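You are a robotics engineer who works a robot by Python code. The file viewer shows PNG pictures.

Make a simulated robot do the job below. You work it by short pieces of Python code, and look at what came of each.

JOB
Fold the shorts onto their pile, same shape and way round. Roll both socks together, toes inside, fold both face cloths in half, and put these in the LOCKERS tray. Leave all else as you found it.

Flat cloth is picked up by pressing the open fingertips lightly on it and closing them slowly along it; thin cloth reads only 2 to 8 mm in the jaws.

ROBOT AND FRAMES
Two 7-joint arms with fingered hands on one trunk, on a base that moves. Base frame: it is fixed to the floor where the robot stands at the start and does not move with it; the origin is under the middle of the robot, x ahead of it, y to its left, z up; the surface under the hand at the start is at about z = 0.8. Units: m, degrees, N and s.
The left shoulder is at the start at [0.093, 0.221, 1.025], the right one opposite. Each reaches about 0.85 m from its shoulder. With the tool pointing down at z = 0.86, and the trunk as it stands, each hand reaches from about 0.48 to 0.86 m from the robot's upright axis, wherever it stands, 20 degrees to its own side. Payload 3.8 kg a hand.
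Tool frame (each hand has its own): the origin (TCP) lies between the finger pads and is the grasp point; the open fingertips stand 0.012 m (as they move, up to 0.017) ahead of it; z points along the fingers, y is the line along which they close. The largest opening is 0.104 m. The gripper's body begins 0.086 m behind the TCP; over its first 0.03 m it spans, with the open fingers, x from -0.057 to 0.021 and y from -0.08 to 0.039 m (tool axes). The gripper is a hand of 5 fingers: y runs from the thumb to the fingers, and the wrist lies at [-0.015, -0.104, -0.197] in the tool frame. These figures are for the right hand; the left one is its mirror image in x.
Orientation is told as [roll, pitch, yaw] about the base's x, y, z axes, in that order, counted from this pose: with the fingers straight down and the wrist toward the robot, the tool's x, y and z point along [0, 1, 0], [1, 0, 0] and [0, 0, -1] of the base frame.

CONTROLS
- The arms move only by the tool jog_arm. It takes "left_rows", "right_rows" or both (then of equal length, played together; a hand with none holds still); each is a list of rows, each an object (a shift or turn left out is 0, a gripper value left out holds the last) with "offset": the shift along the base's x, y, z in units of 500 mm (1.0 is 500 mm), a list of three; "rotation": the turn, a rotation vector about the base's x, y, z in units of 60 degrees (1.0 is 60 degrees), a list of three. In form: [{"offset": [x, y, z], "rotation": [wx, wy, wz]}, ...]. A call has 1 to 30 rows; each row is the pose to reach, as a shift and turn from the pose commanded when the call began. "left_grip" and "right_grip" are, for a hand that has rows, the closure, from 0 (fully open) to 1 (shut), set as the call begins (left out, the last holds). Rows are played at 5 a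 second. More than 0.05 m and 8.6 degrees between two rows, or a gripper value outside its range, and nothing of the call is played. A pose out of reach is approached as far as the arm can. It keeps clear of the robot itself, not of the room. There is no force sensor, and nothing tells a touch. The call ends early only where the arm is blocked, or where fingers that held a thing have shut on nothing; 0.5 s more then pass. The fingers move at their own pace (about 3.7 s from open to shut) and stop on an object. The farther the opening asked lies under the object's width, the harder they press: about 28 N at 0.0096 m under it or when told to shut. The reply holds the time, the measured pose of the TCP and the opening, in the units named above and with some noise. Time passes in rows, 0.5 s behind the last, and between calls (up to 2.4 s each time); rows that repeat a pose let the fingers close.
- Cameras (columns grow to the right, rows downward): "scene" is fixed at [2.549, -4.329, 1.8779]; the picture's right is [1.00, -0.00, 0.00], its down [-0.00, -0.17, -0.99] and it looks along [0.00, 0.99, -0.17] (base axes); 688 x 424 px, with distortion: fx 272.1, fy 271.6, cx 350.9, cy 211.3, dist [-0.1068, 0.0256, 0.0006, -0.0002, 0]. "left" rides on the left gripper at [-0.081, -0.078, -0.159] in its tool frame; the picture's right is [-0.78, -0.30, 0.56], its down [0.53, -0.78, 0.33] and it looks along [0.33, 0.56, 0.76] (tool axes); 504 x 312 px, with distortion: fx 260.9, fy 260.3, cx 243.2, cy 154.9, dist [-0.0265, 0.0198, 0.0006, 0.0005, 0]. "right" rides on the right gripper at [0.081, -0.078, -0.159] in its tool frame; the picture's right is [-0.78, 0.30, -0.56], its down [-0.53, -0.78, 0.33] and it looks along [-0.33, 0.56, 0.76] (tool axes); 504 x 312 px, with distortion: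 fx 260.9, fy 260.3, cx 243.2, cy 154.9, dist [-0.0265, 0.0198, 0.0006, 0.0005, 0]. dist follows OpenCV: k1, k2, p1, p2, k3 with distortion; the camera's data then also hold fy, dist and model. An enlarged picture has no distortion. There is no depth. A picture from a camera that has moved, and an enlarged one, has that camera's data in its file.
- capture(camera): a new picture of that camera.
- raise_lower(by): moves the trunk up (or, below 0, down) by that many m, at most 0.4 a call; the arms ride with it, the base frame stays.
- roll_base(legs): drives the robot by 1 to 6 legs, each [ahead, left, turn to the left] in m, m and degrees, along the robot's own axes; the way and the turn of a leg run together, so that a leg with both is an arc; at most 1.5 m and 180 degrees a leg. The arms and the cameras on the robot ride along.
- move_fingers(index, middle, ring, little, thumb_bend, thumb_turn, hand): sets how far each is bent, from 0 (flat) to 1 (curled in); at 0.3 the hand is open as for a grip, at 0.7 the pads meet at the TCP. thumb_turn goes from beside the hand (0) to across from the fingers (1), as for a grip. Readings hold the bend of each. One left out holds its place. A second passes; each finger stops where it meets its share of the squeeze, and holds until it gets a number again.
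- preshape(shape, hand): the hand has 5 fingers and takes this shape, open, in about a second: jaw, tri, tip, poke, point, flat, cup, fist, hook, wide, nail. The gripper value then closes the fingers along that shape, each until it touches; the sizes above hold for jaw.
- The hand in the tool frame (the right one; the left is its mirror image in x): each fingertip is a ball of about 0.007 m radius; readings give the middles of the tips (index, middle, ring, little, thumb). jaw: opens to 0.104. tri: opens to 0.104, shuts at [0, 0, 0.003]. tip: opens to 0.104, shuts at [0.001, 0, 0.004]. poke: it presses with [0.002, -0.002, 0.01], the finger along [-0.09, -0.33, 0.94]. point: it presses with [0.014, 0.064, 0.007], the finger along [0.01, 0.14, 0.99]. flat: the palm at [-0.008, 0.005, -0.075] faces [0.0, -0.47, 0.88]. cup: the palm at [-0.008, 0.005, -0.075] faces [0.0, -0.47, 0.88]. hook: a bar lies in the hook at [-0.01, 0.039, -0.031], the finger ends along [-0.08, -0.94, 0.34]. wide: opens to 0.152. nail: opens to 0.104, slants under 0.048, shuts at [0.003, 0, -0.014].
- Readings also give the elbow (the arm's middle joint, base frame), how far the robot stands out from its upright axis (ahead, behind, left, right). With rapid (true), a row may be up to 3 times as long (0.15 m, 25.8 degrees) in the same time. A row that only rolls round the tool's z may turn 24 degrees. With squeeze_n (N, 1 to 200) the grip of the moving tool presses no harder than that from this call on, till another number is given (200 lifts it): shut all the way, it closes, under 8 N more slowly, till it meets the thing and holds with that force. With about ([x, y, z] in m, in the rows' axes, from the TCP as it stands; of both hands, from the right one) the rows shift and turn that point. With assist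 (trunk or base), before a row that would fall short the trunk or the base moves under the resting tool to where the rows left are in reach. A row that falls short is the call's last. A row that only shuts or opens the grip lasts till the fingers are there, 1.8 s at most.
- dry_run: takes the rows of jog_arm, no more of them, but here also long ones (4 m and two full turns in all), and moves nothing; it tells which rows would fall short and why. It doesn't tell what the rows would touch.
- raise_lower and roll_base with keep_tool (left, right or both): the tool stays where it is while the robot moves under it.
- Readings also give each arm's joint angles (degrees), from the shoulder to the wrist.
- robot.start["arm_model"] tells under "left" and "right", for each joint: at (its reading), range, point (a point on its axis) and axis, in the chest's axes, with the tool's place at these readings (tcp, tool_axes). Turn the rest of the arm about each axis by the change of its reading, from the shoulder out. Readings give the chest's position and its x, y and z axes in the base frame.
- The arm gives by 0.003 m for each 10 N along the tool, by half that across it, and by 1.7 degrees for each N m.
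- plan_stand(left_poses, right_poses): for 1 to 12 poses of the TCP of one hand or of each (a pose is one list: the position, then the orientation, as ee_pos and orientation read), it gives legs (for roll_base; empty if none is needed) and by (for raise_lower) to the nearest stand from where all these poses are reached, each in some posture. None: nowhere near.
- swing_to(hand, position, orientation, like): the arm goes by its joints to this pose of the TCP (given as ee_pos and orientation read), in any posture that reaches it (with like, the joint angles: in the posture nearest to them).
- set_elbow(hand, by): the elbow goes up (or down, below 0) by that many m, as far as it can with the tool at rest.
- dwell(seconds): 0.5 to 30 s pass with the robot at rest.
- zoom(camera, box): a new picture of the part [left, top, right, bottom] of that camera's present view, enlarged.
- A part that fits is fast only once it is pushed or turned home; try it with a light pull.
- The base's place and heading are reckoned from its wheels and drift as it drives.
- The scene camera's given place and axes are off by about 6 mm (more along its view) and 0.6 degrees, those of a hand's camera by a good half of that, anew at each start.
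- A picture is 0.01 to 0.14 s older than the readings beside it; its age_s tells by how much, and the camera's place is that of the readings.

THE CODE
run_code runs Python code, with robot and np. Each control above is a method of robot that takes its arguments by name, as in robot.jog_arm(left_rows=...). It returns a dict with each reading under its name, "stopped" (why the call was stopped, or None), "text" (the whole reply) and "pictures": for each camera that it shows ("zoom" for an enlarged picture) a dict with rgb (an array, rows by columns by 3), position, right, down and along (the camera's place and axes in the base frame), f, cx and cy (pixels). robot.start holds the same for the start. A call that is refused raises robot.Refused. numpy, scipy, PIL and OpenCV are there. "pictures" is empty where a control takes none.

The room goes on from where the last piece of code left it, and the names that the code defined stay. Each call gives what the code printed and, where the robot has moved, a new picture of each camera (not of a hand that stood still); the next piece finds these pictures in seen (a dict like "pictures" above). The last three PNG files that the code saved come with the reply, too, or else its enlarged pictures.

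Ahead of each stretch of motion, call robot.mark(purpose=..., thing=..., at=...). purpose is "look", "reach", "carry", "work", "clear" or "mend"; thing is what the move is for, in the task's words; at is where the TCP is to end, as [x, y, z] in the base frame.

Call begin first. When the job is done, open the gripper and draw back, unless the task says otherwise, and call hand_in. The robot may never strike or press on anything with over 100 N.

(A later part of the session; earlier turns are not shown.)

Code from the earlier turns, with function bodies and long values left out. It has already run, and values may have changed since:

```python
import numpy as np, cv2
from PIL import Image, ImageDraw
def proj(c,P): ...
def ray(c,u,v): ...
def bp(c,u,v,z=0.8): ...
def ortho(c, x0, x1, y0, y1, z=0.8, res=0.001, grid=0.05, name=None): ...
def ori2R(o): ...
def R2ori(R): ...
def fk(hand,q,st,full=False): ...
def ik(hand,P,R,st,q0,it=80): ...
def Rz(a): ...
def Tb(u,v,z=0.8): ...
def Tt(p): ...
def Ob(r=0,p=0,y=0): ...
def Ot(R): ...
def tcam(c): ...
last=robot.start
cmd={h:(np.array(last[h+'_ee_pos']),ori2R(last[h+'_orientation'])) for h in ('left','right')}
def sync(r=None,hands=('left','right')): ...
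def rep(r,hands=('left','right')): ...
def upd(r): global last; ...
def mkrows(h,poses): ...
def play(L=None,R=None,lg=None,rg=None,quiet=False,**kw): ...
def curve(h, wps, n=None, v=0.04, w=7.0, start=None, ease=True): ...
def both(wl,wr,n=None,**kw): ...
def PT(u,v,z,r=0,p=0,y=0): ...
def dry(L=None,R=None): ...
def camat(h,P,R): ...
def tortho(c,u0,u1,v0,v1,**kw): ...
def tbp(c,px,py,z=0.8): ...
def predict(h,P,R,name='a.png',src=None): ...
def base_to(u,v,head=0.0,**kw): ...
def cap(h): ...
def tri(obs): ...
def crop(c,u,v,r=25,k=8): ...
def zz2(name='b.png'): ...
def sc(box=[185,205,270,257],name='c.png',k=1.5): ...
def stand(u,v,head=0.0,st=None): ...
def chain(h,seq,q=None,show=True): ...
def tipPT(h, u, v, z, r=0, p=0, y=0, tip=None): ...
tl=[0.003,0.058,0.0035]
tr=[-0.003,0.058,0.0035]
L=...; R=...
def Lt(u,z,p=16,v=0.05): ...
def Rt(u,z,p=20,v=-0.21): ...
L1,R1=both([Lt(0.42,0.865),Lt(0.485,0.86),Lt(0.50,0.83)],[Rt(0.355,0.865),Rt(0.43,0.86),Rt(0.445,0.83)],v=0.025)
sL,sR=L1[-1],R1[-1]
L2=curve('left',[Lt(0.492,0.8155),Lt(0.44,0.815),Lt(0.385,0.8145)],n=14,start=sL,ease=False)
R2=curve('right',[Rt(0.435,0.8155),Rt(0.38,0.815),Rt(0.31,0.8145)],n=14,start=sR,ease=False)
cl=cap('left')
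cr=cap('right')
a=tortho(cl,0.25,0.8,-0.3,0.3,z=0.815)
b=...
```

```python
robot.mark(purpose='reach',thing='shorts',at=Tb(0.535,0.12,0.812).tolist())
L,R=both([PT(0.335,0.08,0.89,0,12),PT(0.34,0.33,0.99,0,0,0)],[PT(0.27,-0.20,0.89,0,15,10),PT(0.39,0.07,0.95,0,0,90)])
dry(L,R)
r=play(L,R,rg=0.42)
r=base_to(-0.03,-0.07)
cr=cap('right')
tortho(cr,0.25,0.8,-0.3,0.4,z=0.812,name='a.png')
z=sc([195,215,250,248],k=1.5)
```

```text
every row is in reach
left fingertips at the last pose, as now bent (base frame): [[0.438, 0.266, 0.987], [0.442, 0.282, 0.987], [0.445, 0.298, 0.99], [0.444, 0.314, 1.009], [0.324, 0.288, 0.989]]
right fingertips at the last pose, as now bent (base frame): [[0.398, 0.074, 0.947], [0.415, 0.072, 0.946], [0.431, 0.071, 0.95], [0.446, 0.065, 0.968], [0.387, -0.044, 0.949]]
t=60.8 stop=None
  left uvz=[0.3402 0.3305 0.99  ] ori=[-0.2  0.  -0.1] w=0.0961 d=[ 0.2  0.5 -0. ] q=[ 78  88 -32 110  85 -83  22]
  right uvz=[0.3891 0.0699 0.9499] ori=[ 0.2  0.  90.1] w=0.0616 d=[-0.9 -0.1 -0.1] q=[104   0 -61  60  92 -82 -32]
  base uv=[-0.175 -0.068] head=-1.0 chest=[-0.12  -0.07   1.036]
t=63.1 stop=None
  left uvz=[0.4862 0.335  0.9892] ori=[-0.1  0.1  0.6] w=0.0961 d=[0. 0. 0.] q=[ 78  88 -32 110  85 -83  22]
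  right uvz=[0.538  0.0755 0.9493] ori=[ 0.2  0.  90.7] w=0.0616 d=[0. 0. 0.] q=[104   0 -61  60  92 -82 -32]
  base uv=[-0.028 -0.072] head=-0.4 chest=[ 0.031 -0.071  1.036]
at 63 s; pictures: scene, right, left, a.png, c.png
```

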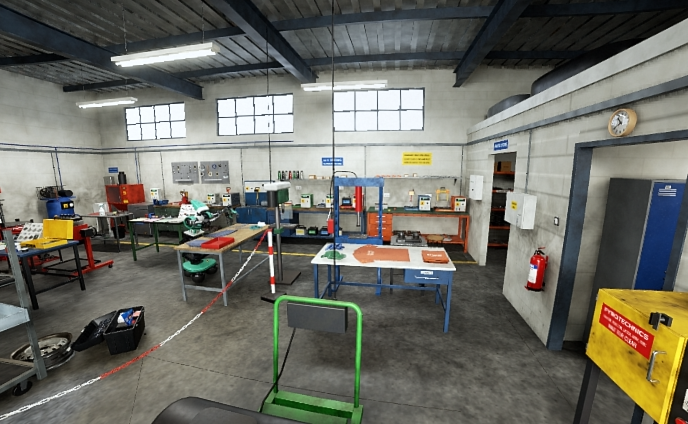

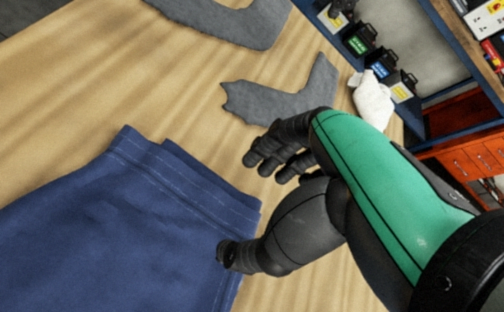

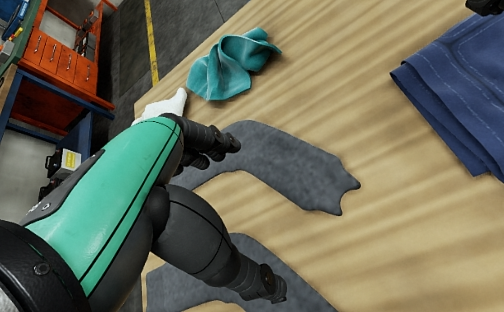

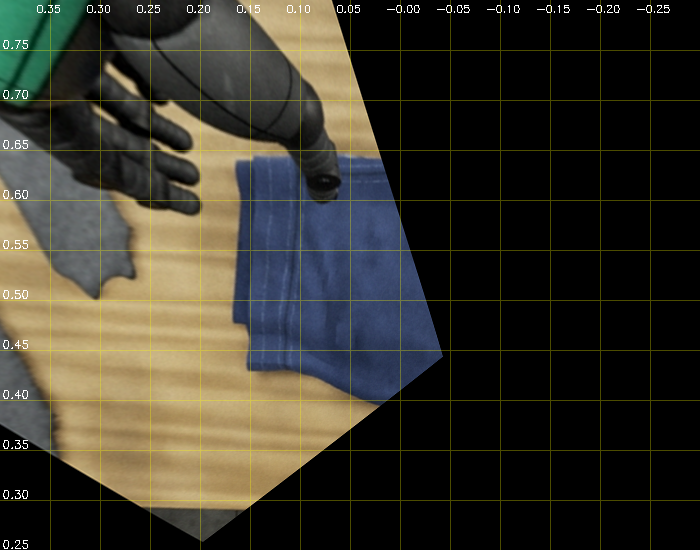

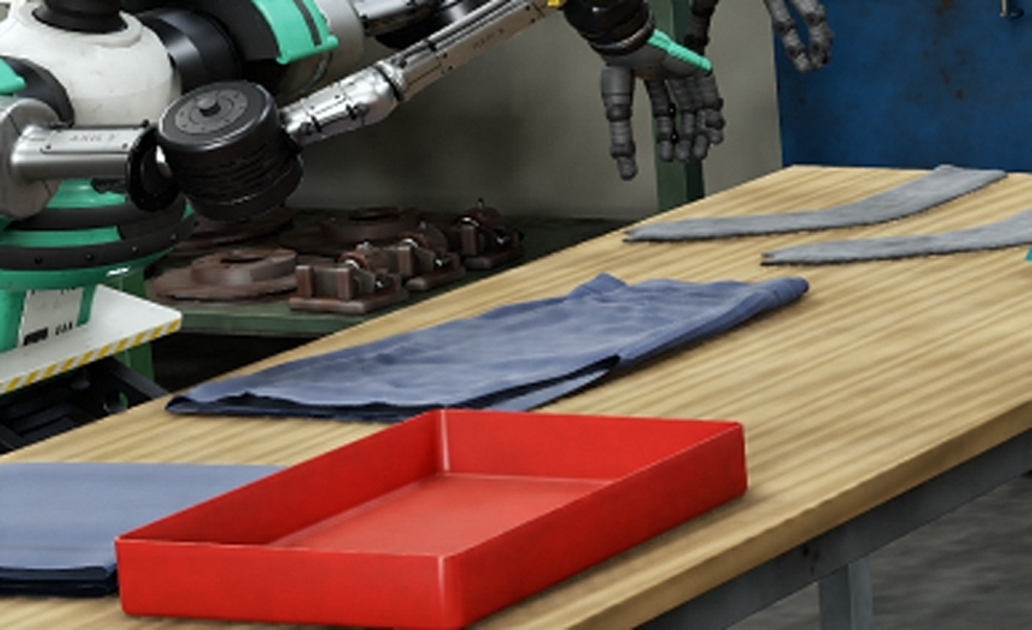

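```python
R=curve('right',[PT(0.54,0.128,0.86,0,2.5,90),PT(0.54,0.13,0.822,0,2.5,90)],v=0.025)+[PT(0.54,0.13,0.816,0,2.5,90),PT(0.54,0.13,0.8135,0,2.5,90)]
r=play(None,R,rg=0.23)
print(r['right_fingertips'])
def zz1(h,name='b.png',k=1.5):
    z=robot.zoom(camera=h,box=[140,100,380,312] if h=='right' else [130,100,370,312])['pictures']['zoom']
    Image.fromarray(cv2.resize(z['rgb'],None,fx=k,fy=k,interpolation=cv2.INTER_CUBIC)).save(name)
zz1('right')
```

```text
t=67.4 stop=None
  right uvz=[0.5394 0.1302 0.8145] ori=[ 0.   2.4 89.8] w=0.0825 d=[-0.6  0.2  1. ] q=[104  -7 -86  51 104 -63 -37]
  base uv=[-0.028 -0.072] head=-0.4 chest=[ 0.03  -0.071  1.036]
[[0.0058, 0.047, 0.0048], [-0.0106, 0.0469, 0.0036], [-0.0269, 0.0476, 0.0002], [-0.0422, 0.0492, -0.0144], [0.0001, -0.0481, 0.003]]
at 67 s; pictures: scene, right, b.png
```

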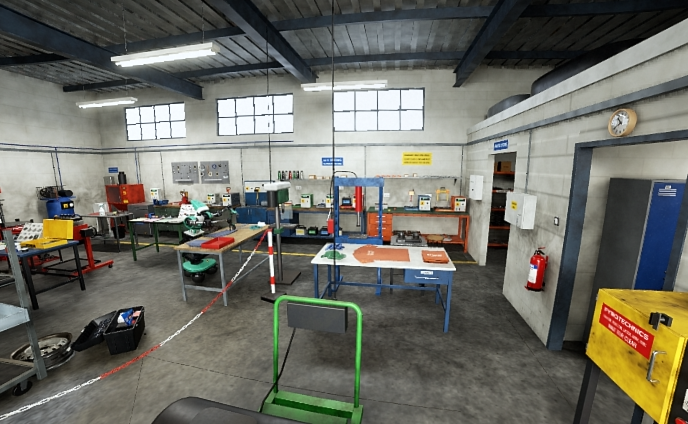

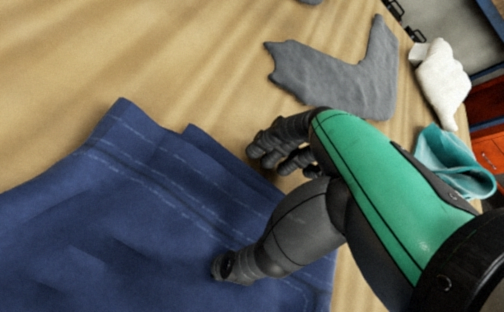

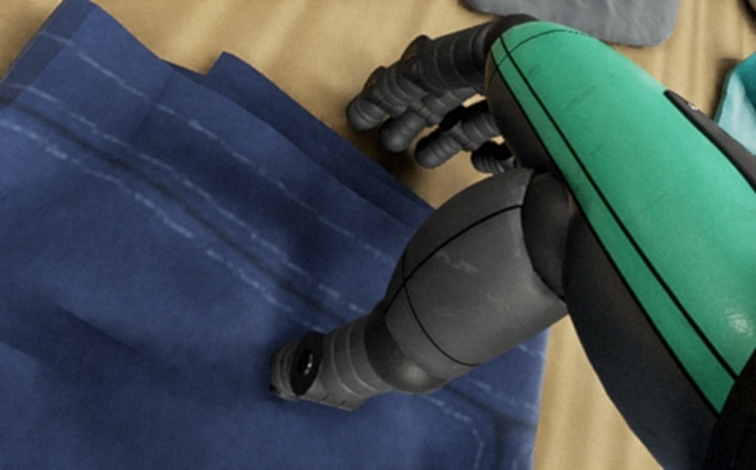

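```python
r=play(None,[PT(0.54,0.13,0.8125,0,2.5,90)]*15,rg=1.0)
print(r['right_fingertips'])
zz1('right')
zl=robot.zoom(camera='left',box=[344,0,504,150])['pictures']['zoom'];Image.fromarray(zl['rgb']).save('a.png')
```

```text
t=72.9 stop=None
  right uvz=[0.5399 0.1292 0.8142] ori=[-0.   2.6 89.8] w=0.0034 d=[-0.1 -0.8  1.7] q=[104  -7 -86  51 104 -63 -37]
  base uv=[-0.028 -0.072] head=-0.4 chest=[ 0.03  -0.071  1.036]
[[0.0052, -0.0029, 0.0024], [-0.0115, -0.0008, 0.0017], [-0.0277, 0.0005, 0.0003], [-0.0433, 0.0024, -0.0123], [-0.0003, -0.0215, 0.0032]]
at 73 s; pictures: scene, right, b.png, a.png
```

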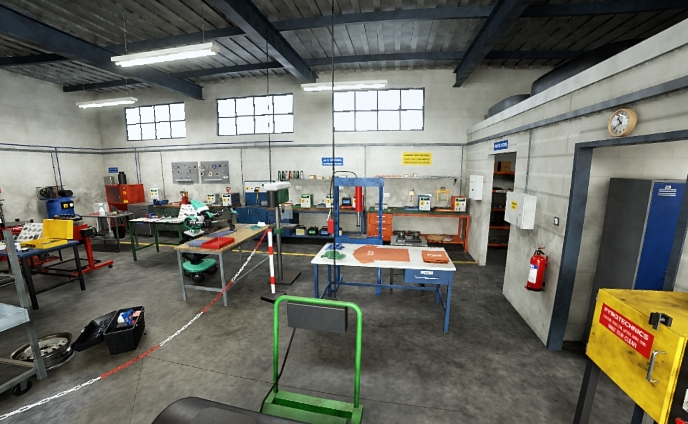

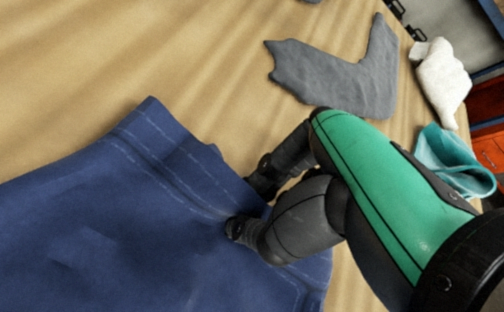

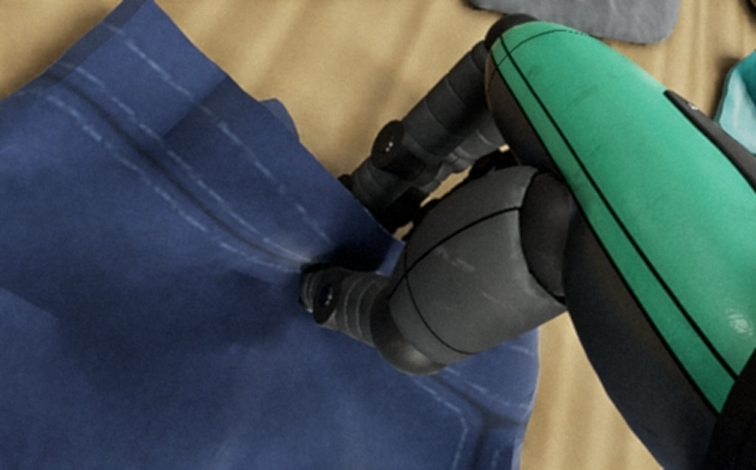

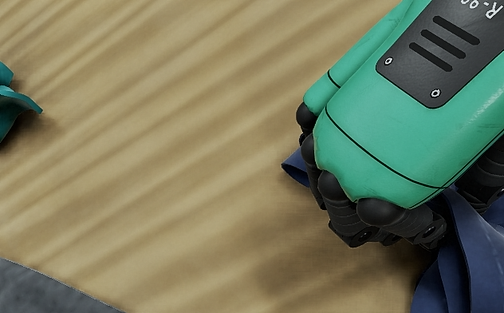

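```python
robot.mark(purpose='work',thing='shorts',at=Tb(0.54,-0.32,0.85).tolist())
R=curve('right',[PT(0.54,0.105,0.865,0,0,90),PT(0.54,0.04,0.935,0,-8,90)],v=0.022)
r=play(None,R)
zl=robot.zoom(camera='left',box=[344,0,504,200])['pictures']['zoom'];Image.fromarray(zl['rgb']).save('a.png')
z=sc([195,215,250,248],k=1.5)
```

```text
t=75.6 stop=None
  right uvz=[0.5402 0.0396 0.9355] ori=[-0.1 -7.9 90.1] w=0.0000 d=[ 0.2 -0.4  0.5] q=[108  15 -76  73 112 -66 -35]
  base uv=[-0.028 -0.072] head=-0.4 chest=[ 0.03  -0.071  1.036]
at 76 s; pictures: scene, right, a.png, c.png
```

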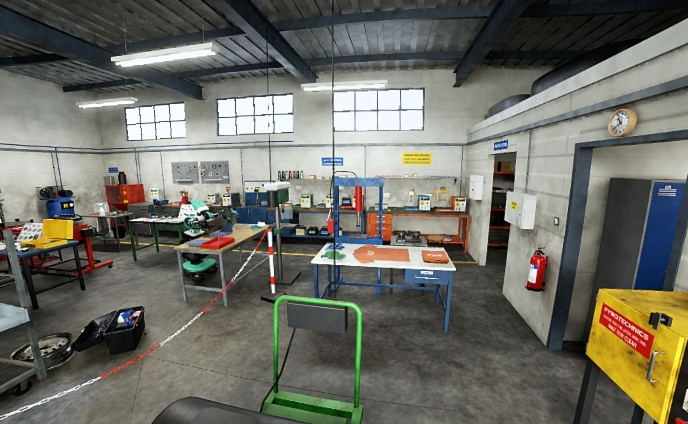

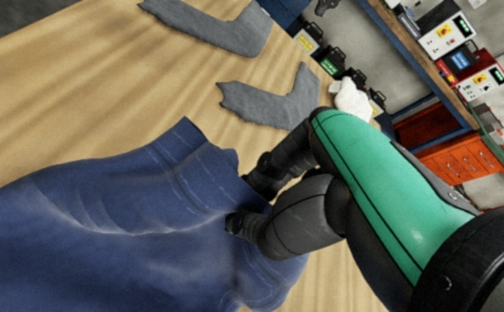

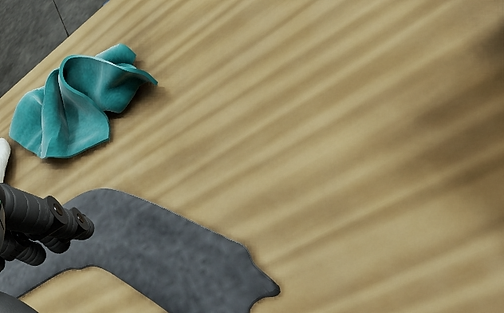

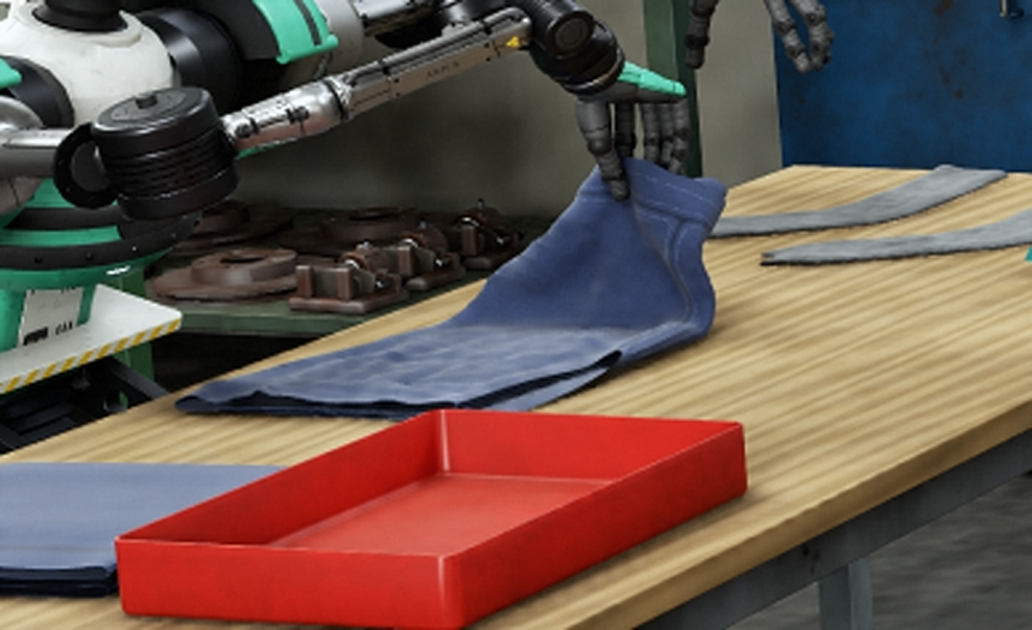

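```python
R=curve('right',[PT(0.54,-0.08,0.975,0,-20,90),PT(0.54,-0.21,0.94,0,-30,90),PT(0.54,-0.315,0.862,0,-36,90)],v=0.025)
dry(None,R)
r=play(None,R)
cr=cap('right')
tortho(cr,0.25,0.8,-0.5,0.2,z=0.82,name='a.png')
z=sc([195,220,245,250],k=1.5)
```

```text
every row is in reach
right fingertips at the last pose, as now bent (base frame): [[0.484, -0.383, 0.86], [0.502, -0.385, 0.86], [0.519, -0.391, 0.862], [0.533, -0.398, 0.873], [0.488, -0.399, 0.85]]
t=82.1 stop=None
  right uvz=[ 0.5397 -0.3153  0.8626] ori=[  0.  -36.1  89.9] w=0.0000 d=[-0.3 -0.3  0.6] q=[ 77  58 -55  71 145 -84 -85]
  base uv=[-0.028 -0.072] head=-0.4 chest=[ 0.03  -0.071  1.036]
at 82 s; pictures: scene, right, a.png, c.png
```

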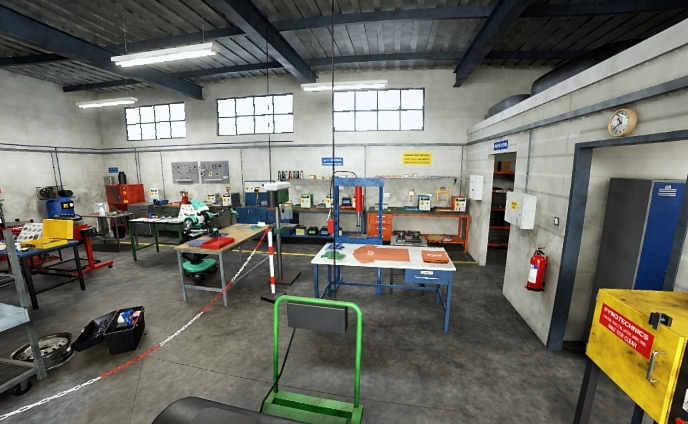

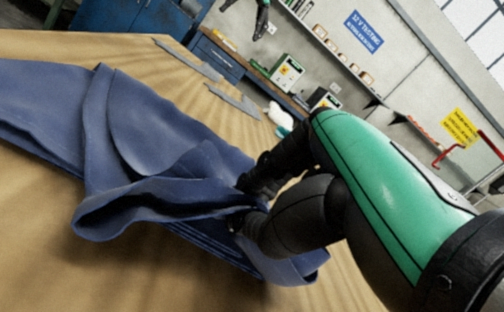

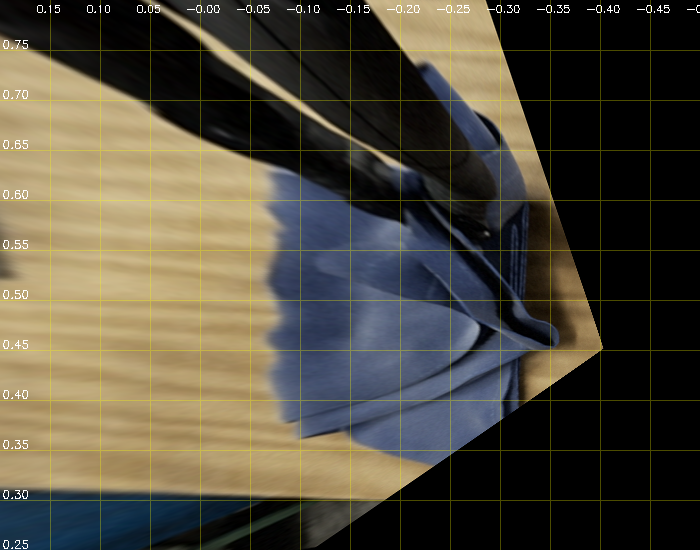

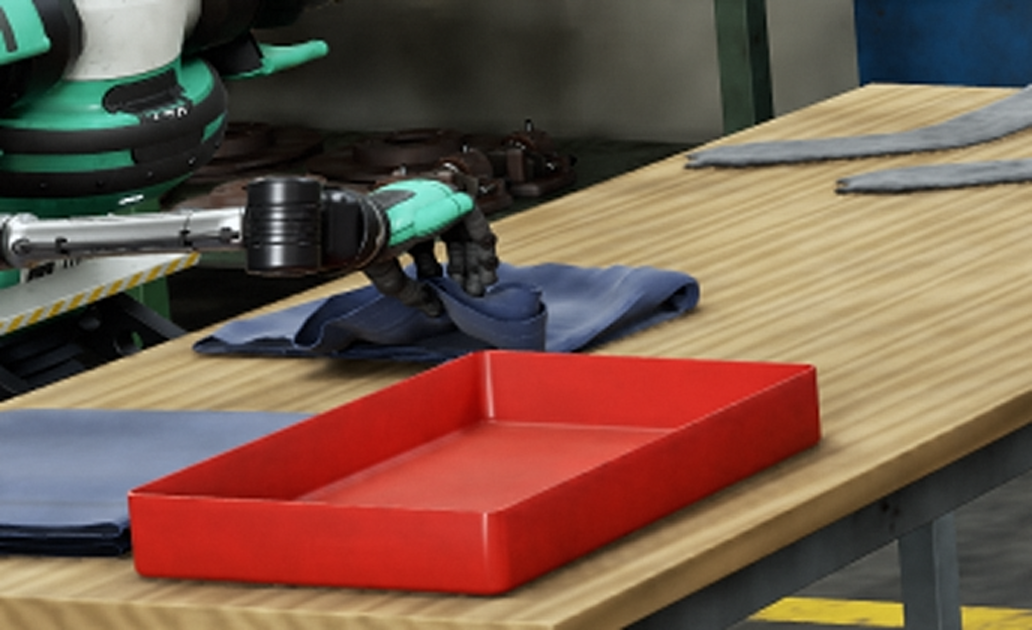

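```python
r=play(None,curve('right',[PT(0.54,-0.322,0.848,0,-36,90)],n=3),quiet=True)
robot.mark(purpose='clear',thing='shorts',at=Tb(0.47,-0.45,0.98).tolist())
r=play(None,[cmd['right']]*5+curve('right',[PT(0.54,-0.37,0.856,0,-34,90)],n=5),rg=0.5)
z=sc([195,220,245,250],k=1.5)
```

```text
t=88.7 stop=None
  right uvz=[ 0.5397 -0.3706  0.8561] ori=[ -0.3 -34.1  90. ] w=0.0524 d=[-0.3 -0.6  0.1] q=[ 78  58 -53  62 143 -92 -88]
  base uv=[-0.028 -0.072] head=-0.4 chest=[ 0.03  -0.071  1.036]
at 89 s; pictures: scene, right, c.png
```

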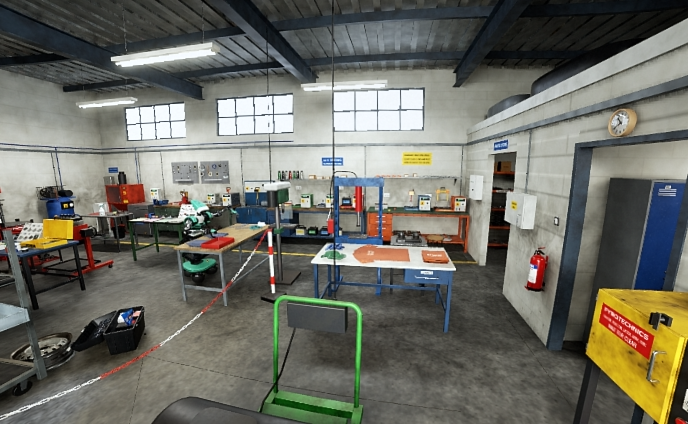

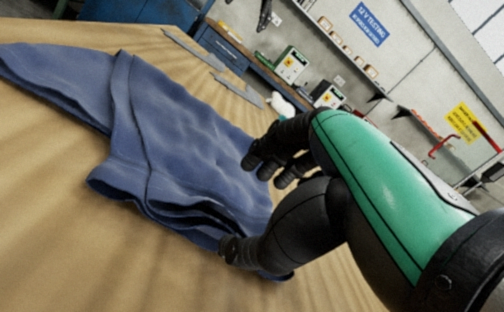

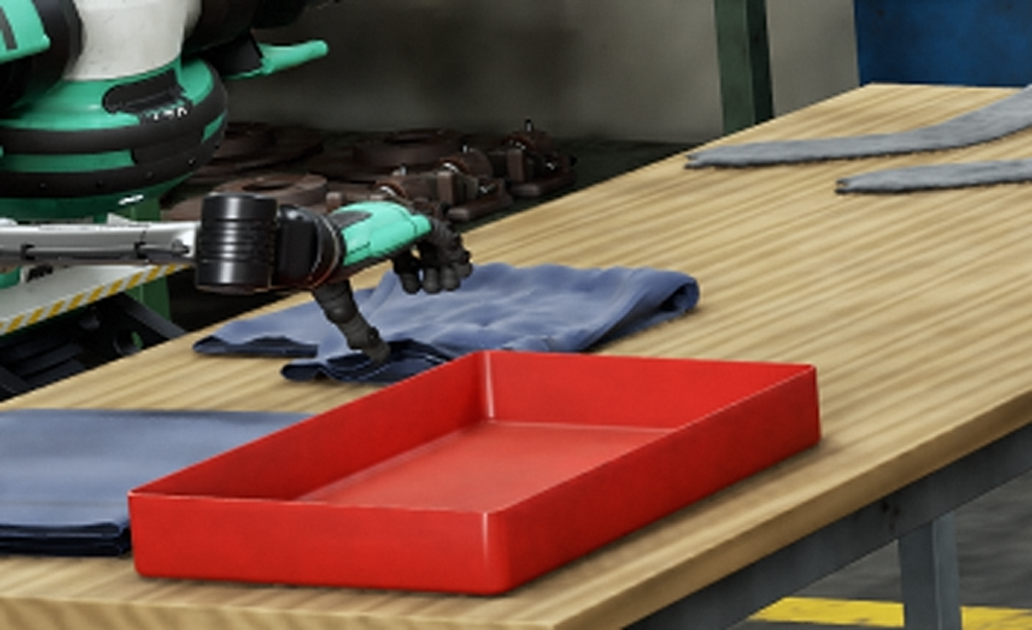

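```python
s0=last
chain('left',[(PT(0.55,0.15,0.99,0,0,-45),s0),(PT(0.585,-0.08,0.95,0,0,-90),s0),(PT(0.585,-0.11,0.815,0,0,-90),s0),(PT(0.585,-0.17,1.0,0,-10,-90),s0),(PT(0.585,-0.27,1.11,0,-10,-90),s0),(PT(0.585,-0.33,1.11,0,-10,-90),s0)])
chain('right',[(PT(0.5,-0.36,0.93,0,-15,90),s0),(PT(0.425,-0.2,0.97,0,0,90),s0),(PT(0.425,-0.11,0.815,0,0,90),s0),(PT(0.425,-0.17,1.0,0,0,90),s0),(PT(0.425,-0.27,1.11,0,0,90),s0),(PT(0.425,-0.33,1.11,0,0,90),s0)])
```

```text
left [0.55 0.15 0.99] [ 88  51 -37  97  85 -92  -6] OK
left [ 0.585 -0.08   0.95 ] [ 98  13 -49  63  89 -93 -42] OK
left [ 0.585 -0.11   0.815] [ 85  12 -54  66  84 -81 -46] OK
left [ 0.585 -0.17   1.   ] [103   2 -46  53  90 -86 -41] OK
left [ 0.585 -0.27   1.11 ] [123 -16 -45  23  92 -84 -43] SHORT 0.033
left [ 0.585 -0.33   1.11 ] [123 -16 -49  23  94 -79 -41] SHORT 0.089
right [ 0.5  -0.36  0.93] [ 89  67 -54  83 131 -91 -68] OK
right [ 0.425 -0.2    0.97 ] [100  58 -58 112 117 -85 -32] OK
right [ 0.425 -0.11   0.815] [ 88  49 -71 116  97 -66 -28] OK
right [ 0.425 -0.17   1.   ] [105  51 -58 109 117 -86 -26] OK
right [ 0.425 -0.27   1.11 ] [ 116   53  -52   92  126 -106  -32] OK
right [ 0.425 -0.33   1.11 ] [ 115   58  -50   88  127 -111  -38] OK
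at 89 s; pictures: none, as the robot has not moved
```

```python
chain('left',[(PT(0.42,0.15,0.99,0,0,-45),s0),(PT(0.425,-0.06,0.95,0,0,-90),s0),(PT(0.425,-0.11,0.815,0,0,-90),s0),(PT(0.425,-0.17,1.0,0,-10,-90),s0),(PT(0.425,-0.27,1.11,0,-10,-90),s0),(PT(0.425,-0.15,1.0,0,-10,-90),s0),(PT(0.415,-0.03,0.86,0,-20,-90),s0)])
chain('right',[(PT(0.56,-0.36,0.93,0,-15,90),s0),(PT(0.585,-0.2,0.97,0,0,90),s0),(PT(0.585,-0.11,0.815,0,0,90),s0),(PT(0.585,-0.17,1.0,0,0,90),s0),(PT(0.585,-0.27,1.11,0,0,90),s0),(PT(0.585,-0.15,1.0,0,8,90),s0),(PT(0.575,-0.03,0.86,0,15,90),s0)])
L,R=both([PT(0.41,0.15,0.99,0,0,-45),PT(0.425,0.02,0.97,0,0,-90)],[PT(0.555,-0.385,0.91,0,-22,90),PT(0.585,-0.25,0.98,0,0,90)])
dry(L,R)
Image.fromarray(np.hstack([predict('left',*L[-1],None),predict('right',*R[-1],None)])).save('a.png')
```

```text
left [0.42 0.15 0.99] [ 81  76 -30 125 102 -85   5] OK
left [ 0.425 -0.06   0.95 ] [ 89  33 -48 110  97 -89 -16] OK
left [ 0.425 -0.11   0.815] [ 76  30 -59 111  82 -77 -20] OK
left [ 0.425 -0.17   1.   ] [ 93  17 -48 101  91 -83 -11] OK
left [ 0.425 -0.27   1.11 ] [113  -5 -48  73  92 -85 -10] OK
left [ 0.425 -0.15   1.   ] [ 92  19 -47 103  93 -84 -11] OK
left [ 0.415 -0.03   0.86 ] [ 56  47 -35 120 101 -69 -37] OK
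right [ 0.56 -0.36  0.93] [ 96  54 -58  64 126 -96 -73] OK
right [ 0.585 -0.2    0.97 ] [108  34 -66  67 112 -92 -52] OK
right [ 0.585 -0.11   0.815] [ 95  28 -73  72 105 -73 -52] OK
right [ 0.585 -0.17   1.   ] [112  29 -66  63 112 -93 -49] OK
right [ 0.585 -0.27   1.11 ] [ 127   25  -65   36  112 -111  -61] OK
right [ 0.585 -0.15   1.   ] [116  23 -70  60 108 -96 -47] OK
right [ 0.575 -0.03   0.86 ] [107   9 -79  60  98 -82 -39] OK
every row is in reach
left fingertips at the last pose, as now bent (base frame): [[0.409, -0.095, 0.967], [0.425, -0.099, 0.967], [0.441, -0.101, 0.97], [0.458, -0.101, 0.989], [0.431, 0.019, 0.969]]
right fingertips at the last pose, as now bent (base frame): [[0.543, -0.295, 0.976], [0.56, -0.298, 0.976], [0.576, -0.3, 0.98], [0.591, -0.3, 0.992], [0.54, -0.362, 0.977]]
at 91 s; pictures: scene, a.png
```

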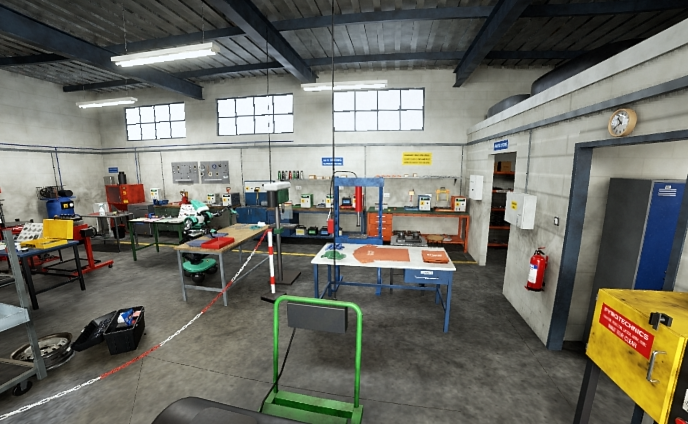

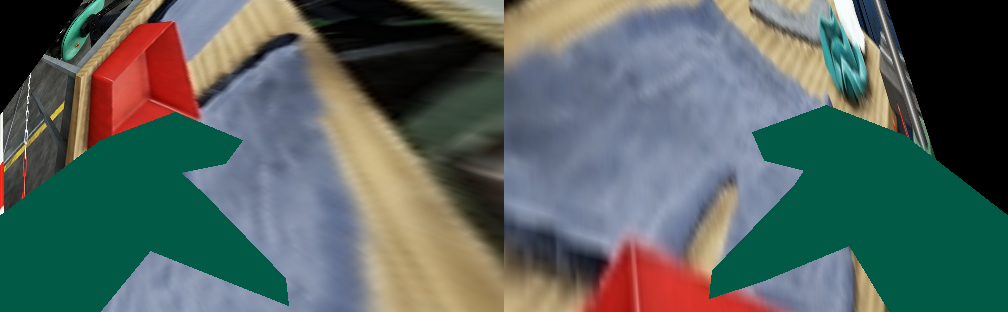

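```python
robot.mark(purpose='reach',thing='folded shorts',at=Tb(0.585,-0.11,0.815).tolist())
r=play(L,R,lg=0.1,rg=0.1)
cl=cap('left');cr=cap('right')
a=tortho(cl,0.25,0.8,-0.9,0.05,z=0.82);b=tortho(cr,0.25,0.8,-0.45,0.05,z=0.82)
Image.fromarray(np.hstack([a,b])).save('a.png')
z=sc([195,220,245,250],k=1.5)
```

```text
t=94.3 stop=None
  left uvz=[0.424  0.0195 0.9698] ori=[ -0.1  -0.1 -90. ] w=0.0961 d=[-1.  -0.5 -0.2] q=[ 88  45 -42 112 106 -93 -23]
  right uvz=[ 0.5843 -0.2498  0.9802] ori=[ 0.1 -0.1 90.1] w=0.0931 d=[-0.7  0.2  0.2] q=[109  38 -65  64 113 -96 -57]
  base uv=[-0.028 -0.072] head=-0.4 chest=[ 0.031 -0.07   1.036]
at 94 s; pictures: scene, right, left, a.png, c.png
```

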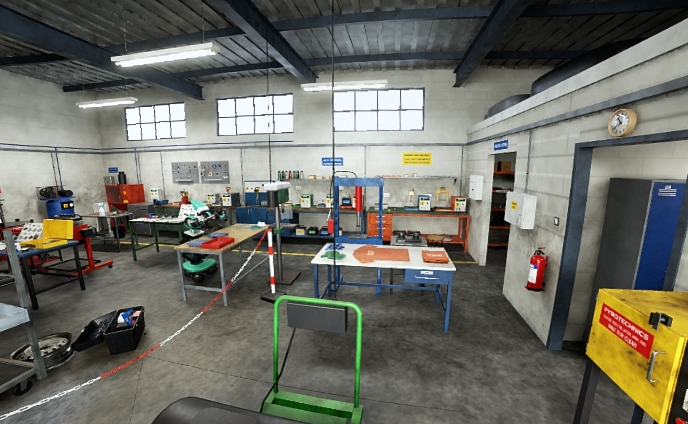

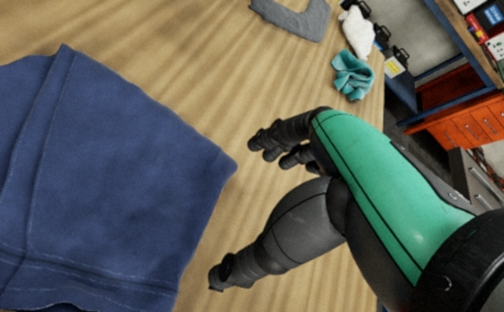

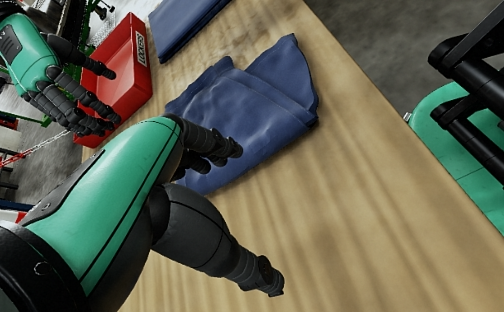

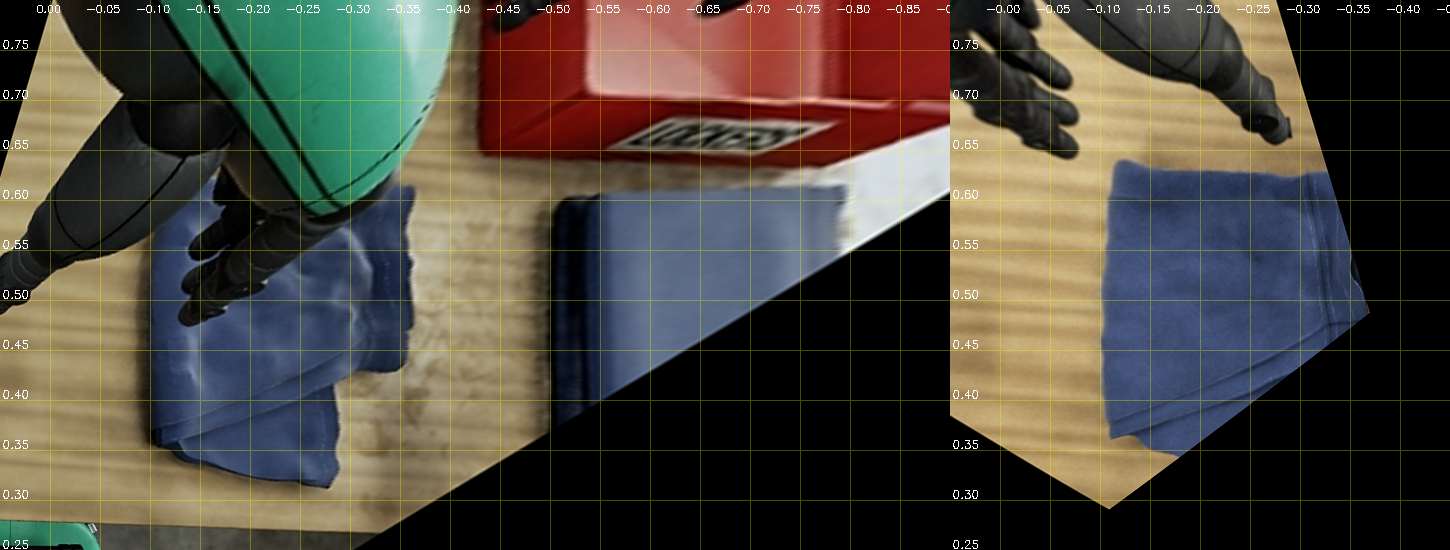

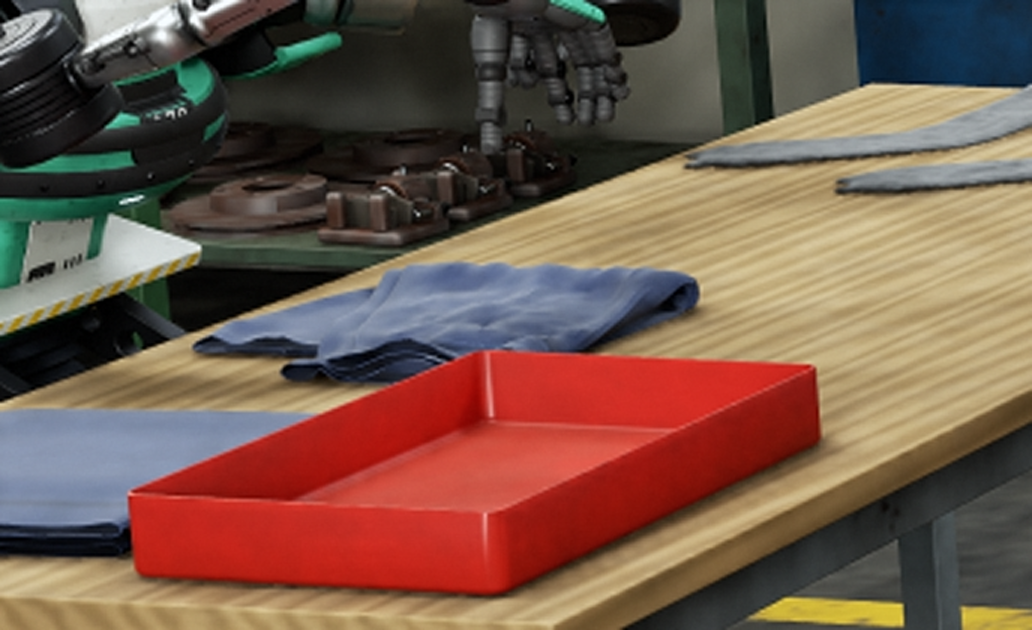

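```python
L,R=both([PT(0.42,-0.115,0.89,0,-6,-90),PT(0.42,-0.131,0.828,0,-6,-90)],[PT(0.58,-0.14,0.89,0,4.5,90),PT(0.58,-0.132,0.828,0,4.5,90)],v=0.028)
L+=[PT(0.42,-0.131,0.82,0,-6,-90),PT(0.42,-0.131,0.816,0,-6,-90)];R+=[PT(0.58,-0.132,0.82,0,4.5,90),PT(0.58,-0.132,0.816,0,4.5,90)]
dry(L,R)
r=play(L,R,lg=0.23,rg=0.23)
zz2()
```

```text
every row is in reach
left fingertips at the last pose, as now bent (base frame): [[0.384, -0.239, 0.817], [0.4, -0.243, 0.818], [0.416, -0.245, 0.822], [0.432, -0.243, 0.839], [0.405, -0.134, 0.808]]
right fingertips at the last pose, as now bent (base frame): [[0.557, -0.157, 0.808], [0.574, -0.16, 0.808], [0.59, -0.162, 0.811], [0.606, -0.163, 0.829], [0.548, -0.266, 0.818]]
t=97.2 stop=None
  left uvz=[ 0.4189 -0.131   0.8162] ori=[  0.   -6.  -90.1] w=0.0809 d=[-1.1  0.   0.2] q=[ 75  30 -60 112  82 -70 -20]
  right uvz=[ 0.5792 -0.132   0.8164] ori=[ 0.   4.4 90. ] w=0.0817 d=[-0.8  0.   0.4] q=[ 97  30 -74  74 103 -76 -50]
  base uv=[-0.028 -0.072] head=-0.4 chest=[ 0.03  -0.071  1.036]
at 97 s; pictures: scene, right, left, b.png
```

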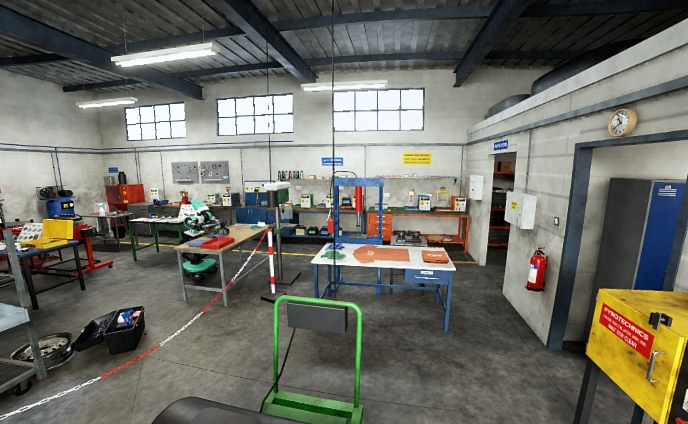

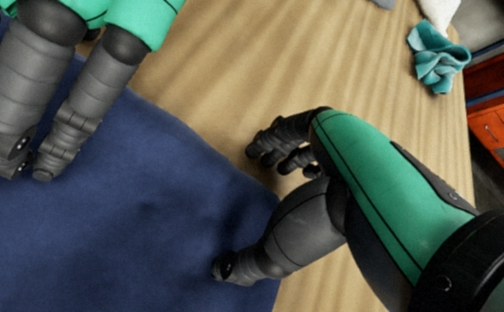

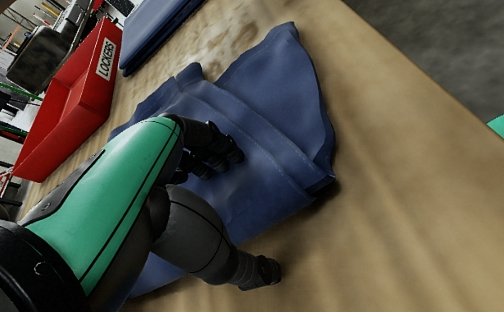

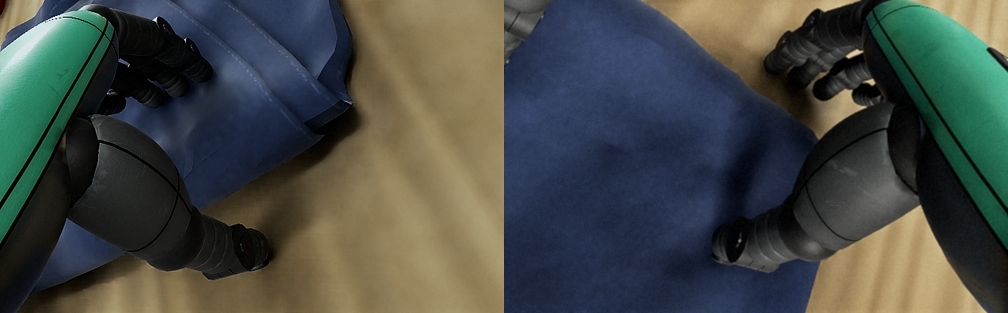

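```python
r=play([PT(0.42,-0.135,0.8145,0,-6,-90)]*15,[PT(0.58,-0.135,0.8145,0,4.5,90)]*15,lg=1.0,rg=1.0)
print(r['left_fingertips'],r['right_fingertips'])
zz2('a.png')
robot.mark(purpose='carry',thing='folded shorts',at=Tb(0.57,-0.575,0.85).tolist())
L,R=both([PT(0.42,-0.15,0.90,0,-8,-90)],[PT(0.58,-0.15,0.90,0,4.5,90)],v=0.018)
r=play(L,R)
zz2()
z=sc([195,215,245,250],k=1.5)
```

```text
t=100.7 stop=None
  left uvz=[ 0.4189 -0.1367  0.8184] ori=[  0.3  -6.3 -90.2] w=0.0099 d=[-1.1 -1.7  3.9] q=[ 75  30 -60 111  82 -70 -20]
  right uvz=[ 0.5782 -0.1358  0.8187] ori=[-0.1  4.5 90. ] w=0.0027 d=[-1.8 -0.8  4.2] q=[ 97  31 -74  74 103 -76 -50]
  base uv=[-0.028 -0.072] head=-0.4 chest=[ 0.029 -0.071  1.036]
[[-0.0057, 0.0126, 0.004], [0.0108, 0.0086, 0.0044], [0.0283, 0.0024, 0.0005], [0.0433, 0.0428, -0.0129], [0.0017, -0.0213, 0.0038]] [[0.0061, -0.0012, 0.0035], [-0.0114, 0.0, 0.0029], [-0.0271, -0.0009, 0.0006], [-0.0419, 0.0017, -0.0124], [-0.0005, -0.0221, 0.0034]]
t=102.5 stop=None
  left uvz=[ 0.4195 -0.1499  0.9003] ori=[  0.1  -7.7 -90.2] w=0.0057 d=[-0.5  0.1  0.3] q=[ 83  25 -55 110  87 -76 -14]
  right uvz=[ 0.5789 -0.1502  0.8996] ori=[ 0.1  4.2 90. ] w=0.0000 d=[-1.1 -0.2 -0.4] q=[104  31 -71  73 107 -84 -48]
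  base uv=[-0.028 -0.072] head=-0.4 chest=[ 0.031 -0.071  1.035]
at 103 s; pictures: scene, right, left, a.png, b.png, c.png
```

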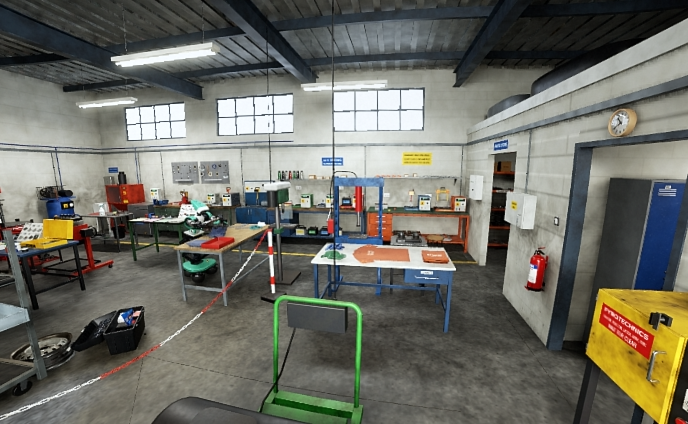

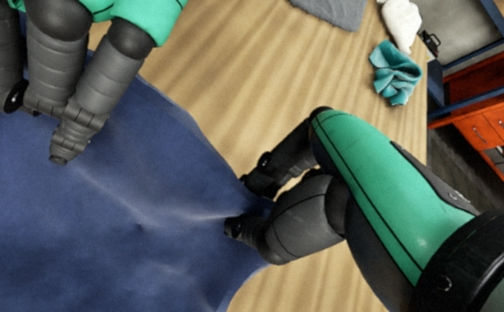

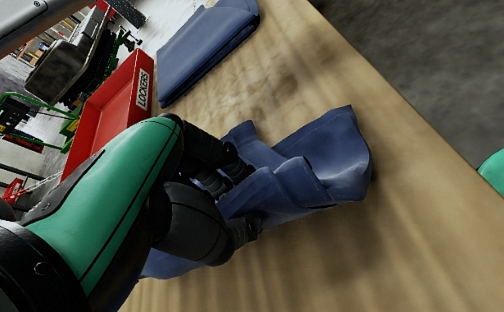

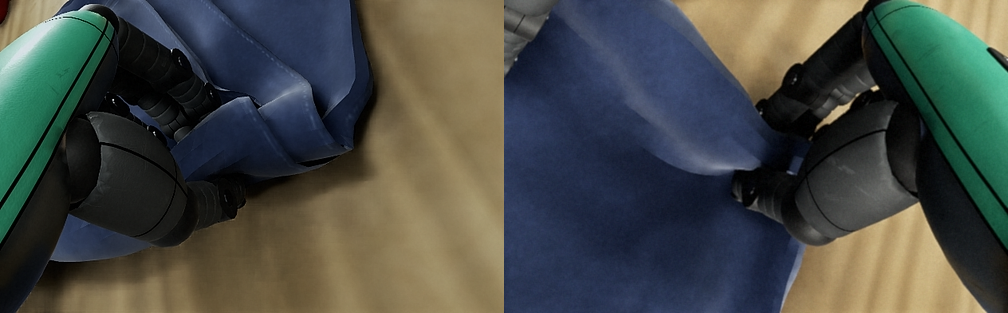

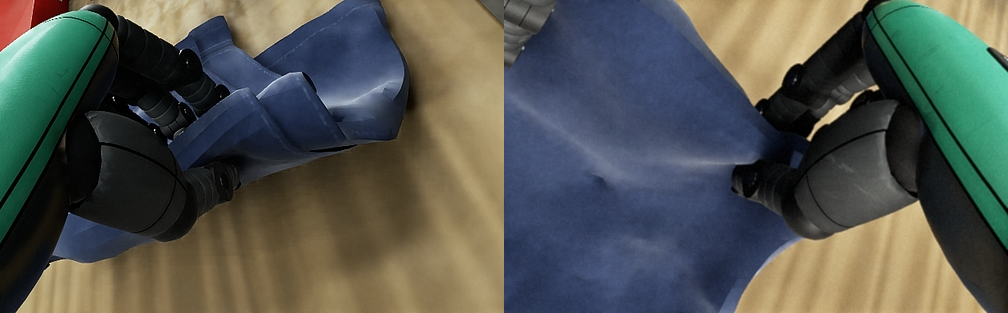

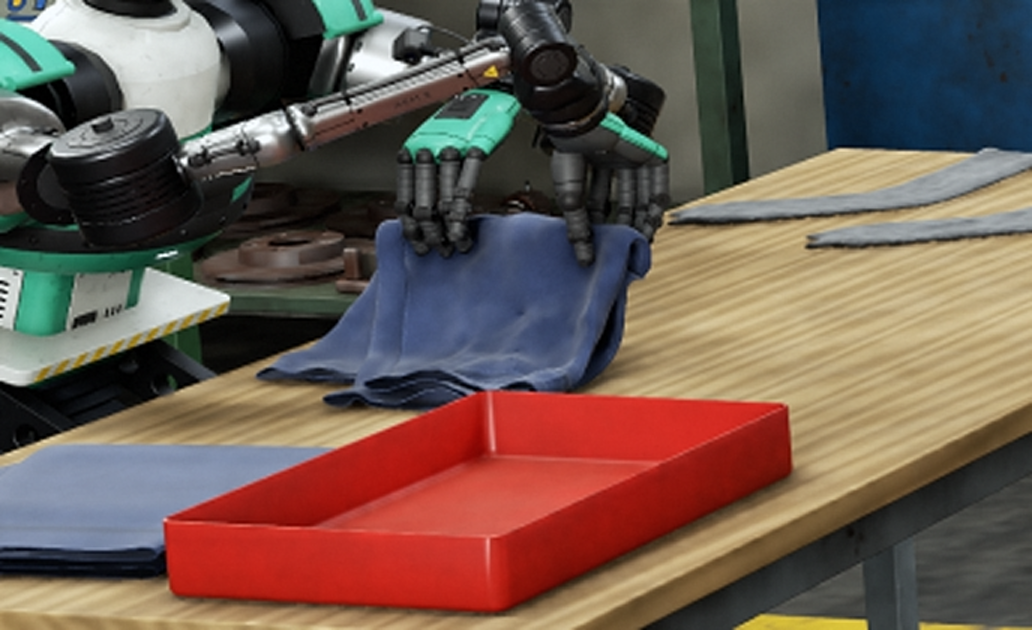

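```python
L,R=both([PT(0.42,-0.175,1.0,0,-10,-90),PT(0.42,-0.22,1.10,0,-10,-90)],[PT(0.58,-0.175,1.0,0,2,90),PT(0.58,-0.22,1.10,0,0,90)],v=0.025)
dry(L,R)
r=play(L,R)
cl_h=cap('left')
tortho(cl_h,0.25,0.8,-0.95,-0.3,z=0.826,name='a.png')
z=sc([195,205,250,250],k=1.5)
```

```text
every row is in reach
left fingertips at the last pose, as now bent (base frame): [[0.372, -0.282, 1.098], [0.394, -0.284, 1.097], [0.411, -0.284, 1.1], [0.421, -0.317, 1.119], [0.386, -0.263, 1.096]]
right fingertips at the last pose, as now bent (base frame): [[0.538, -0.297, 1.096], [0.554, -0.299, 1.096], [0.572, -0.302, 1.099], [0.586, -0.302, 1.112], [0.54, -0.318, 1.097]]
t=105.5 stop=None
  left uvz=[ 0.4196 -0.2202  1.0996] ori=[ -0.  -10.  -90.1] w=0.0030 d=[-0.4 -0.2 -0.4] q=[109   5 -48  84  95 -86  -8]
  right uvz=[ 0.5792 -0.2208  1.1004] ori=[ 0.  -0.1 89.8] w=0.0000 d=[-0.8 -0.8  0.4] q=[ 124   25  -63   46  112 -106  -53]
  base uv=[-0.028 -0.072] head=-0.4 chest=[ 0.03  -0.071  1.035]
at 106 s; pictures: scene, right, left, a.png, c.png
```

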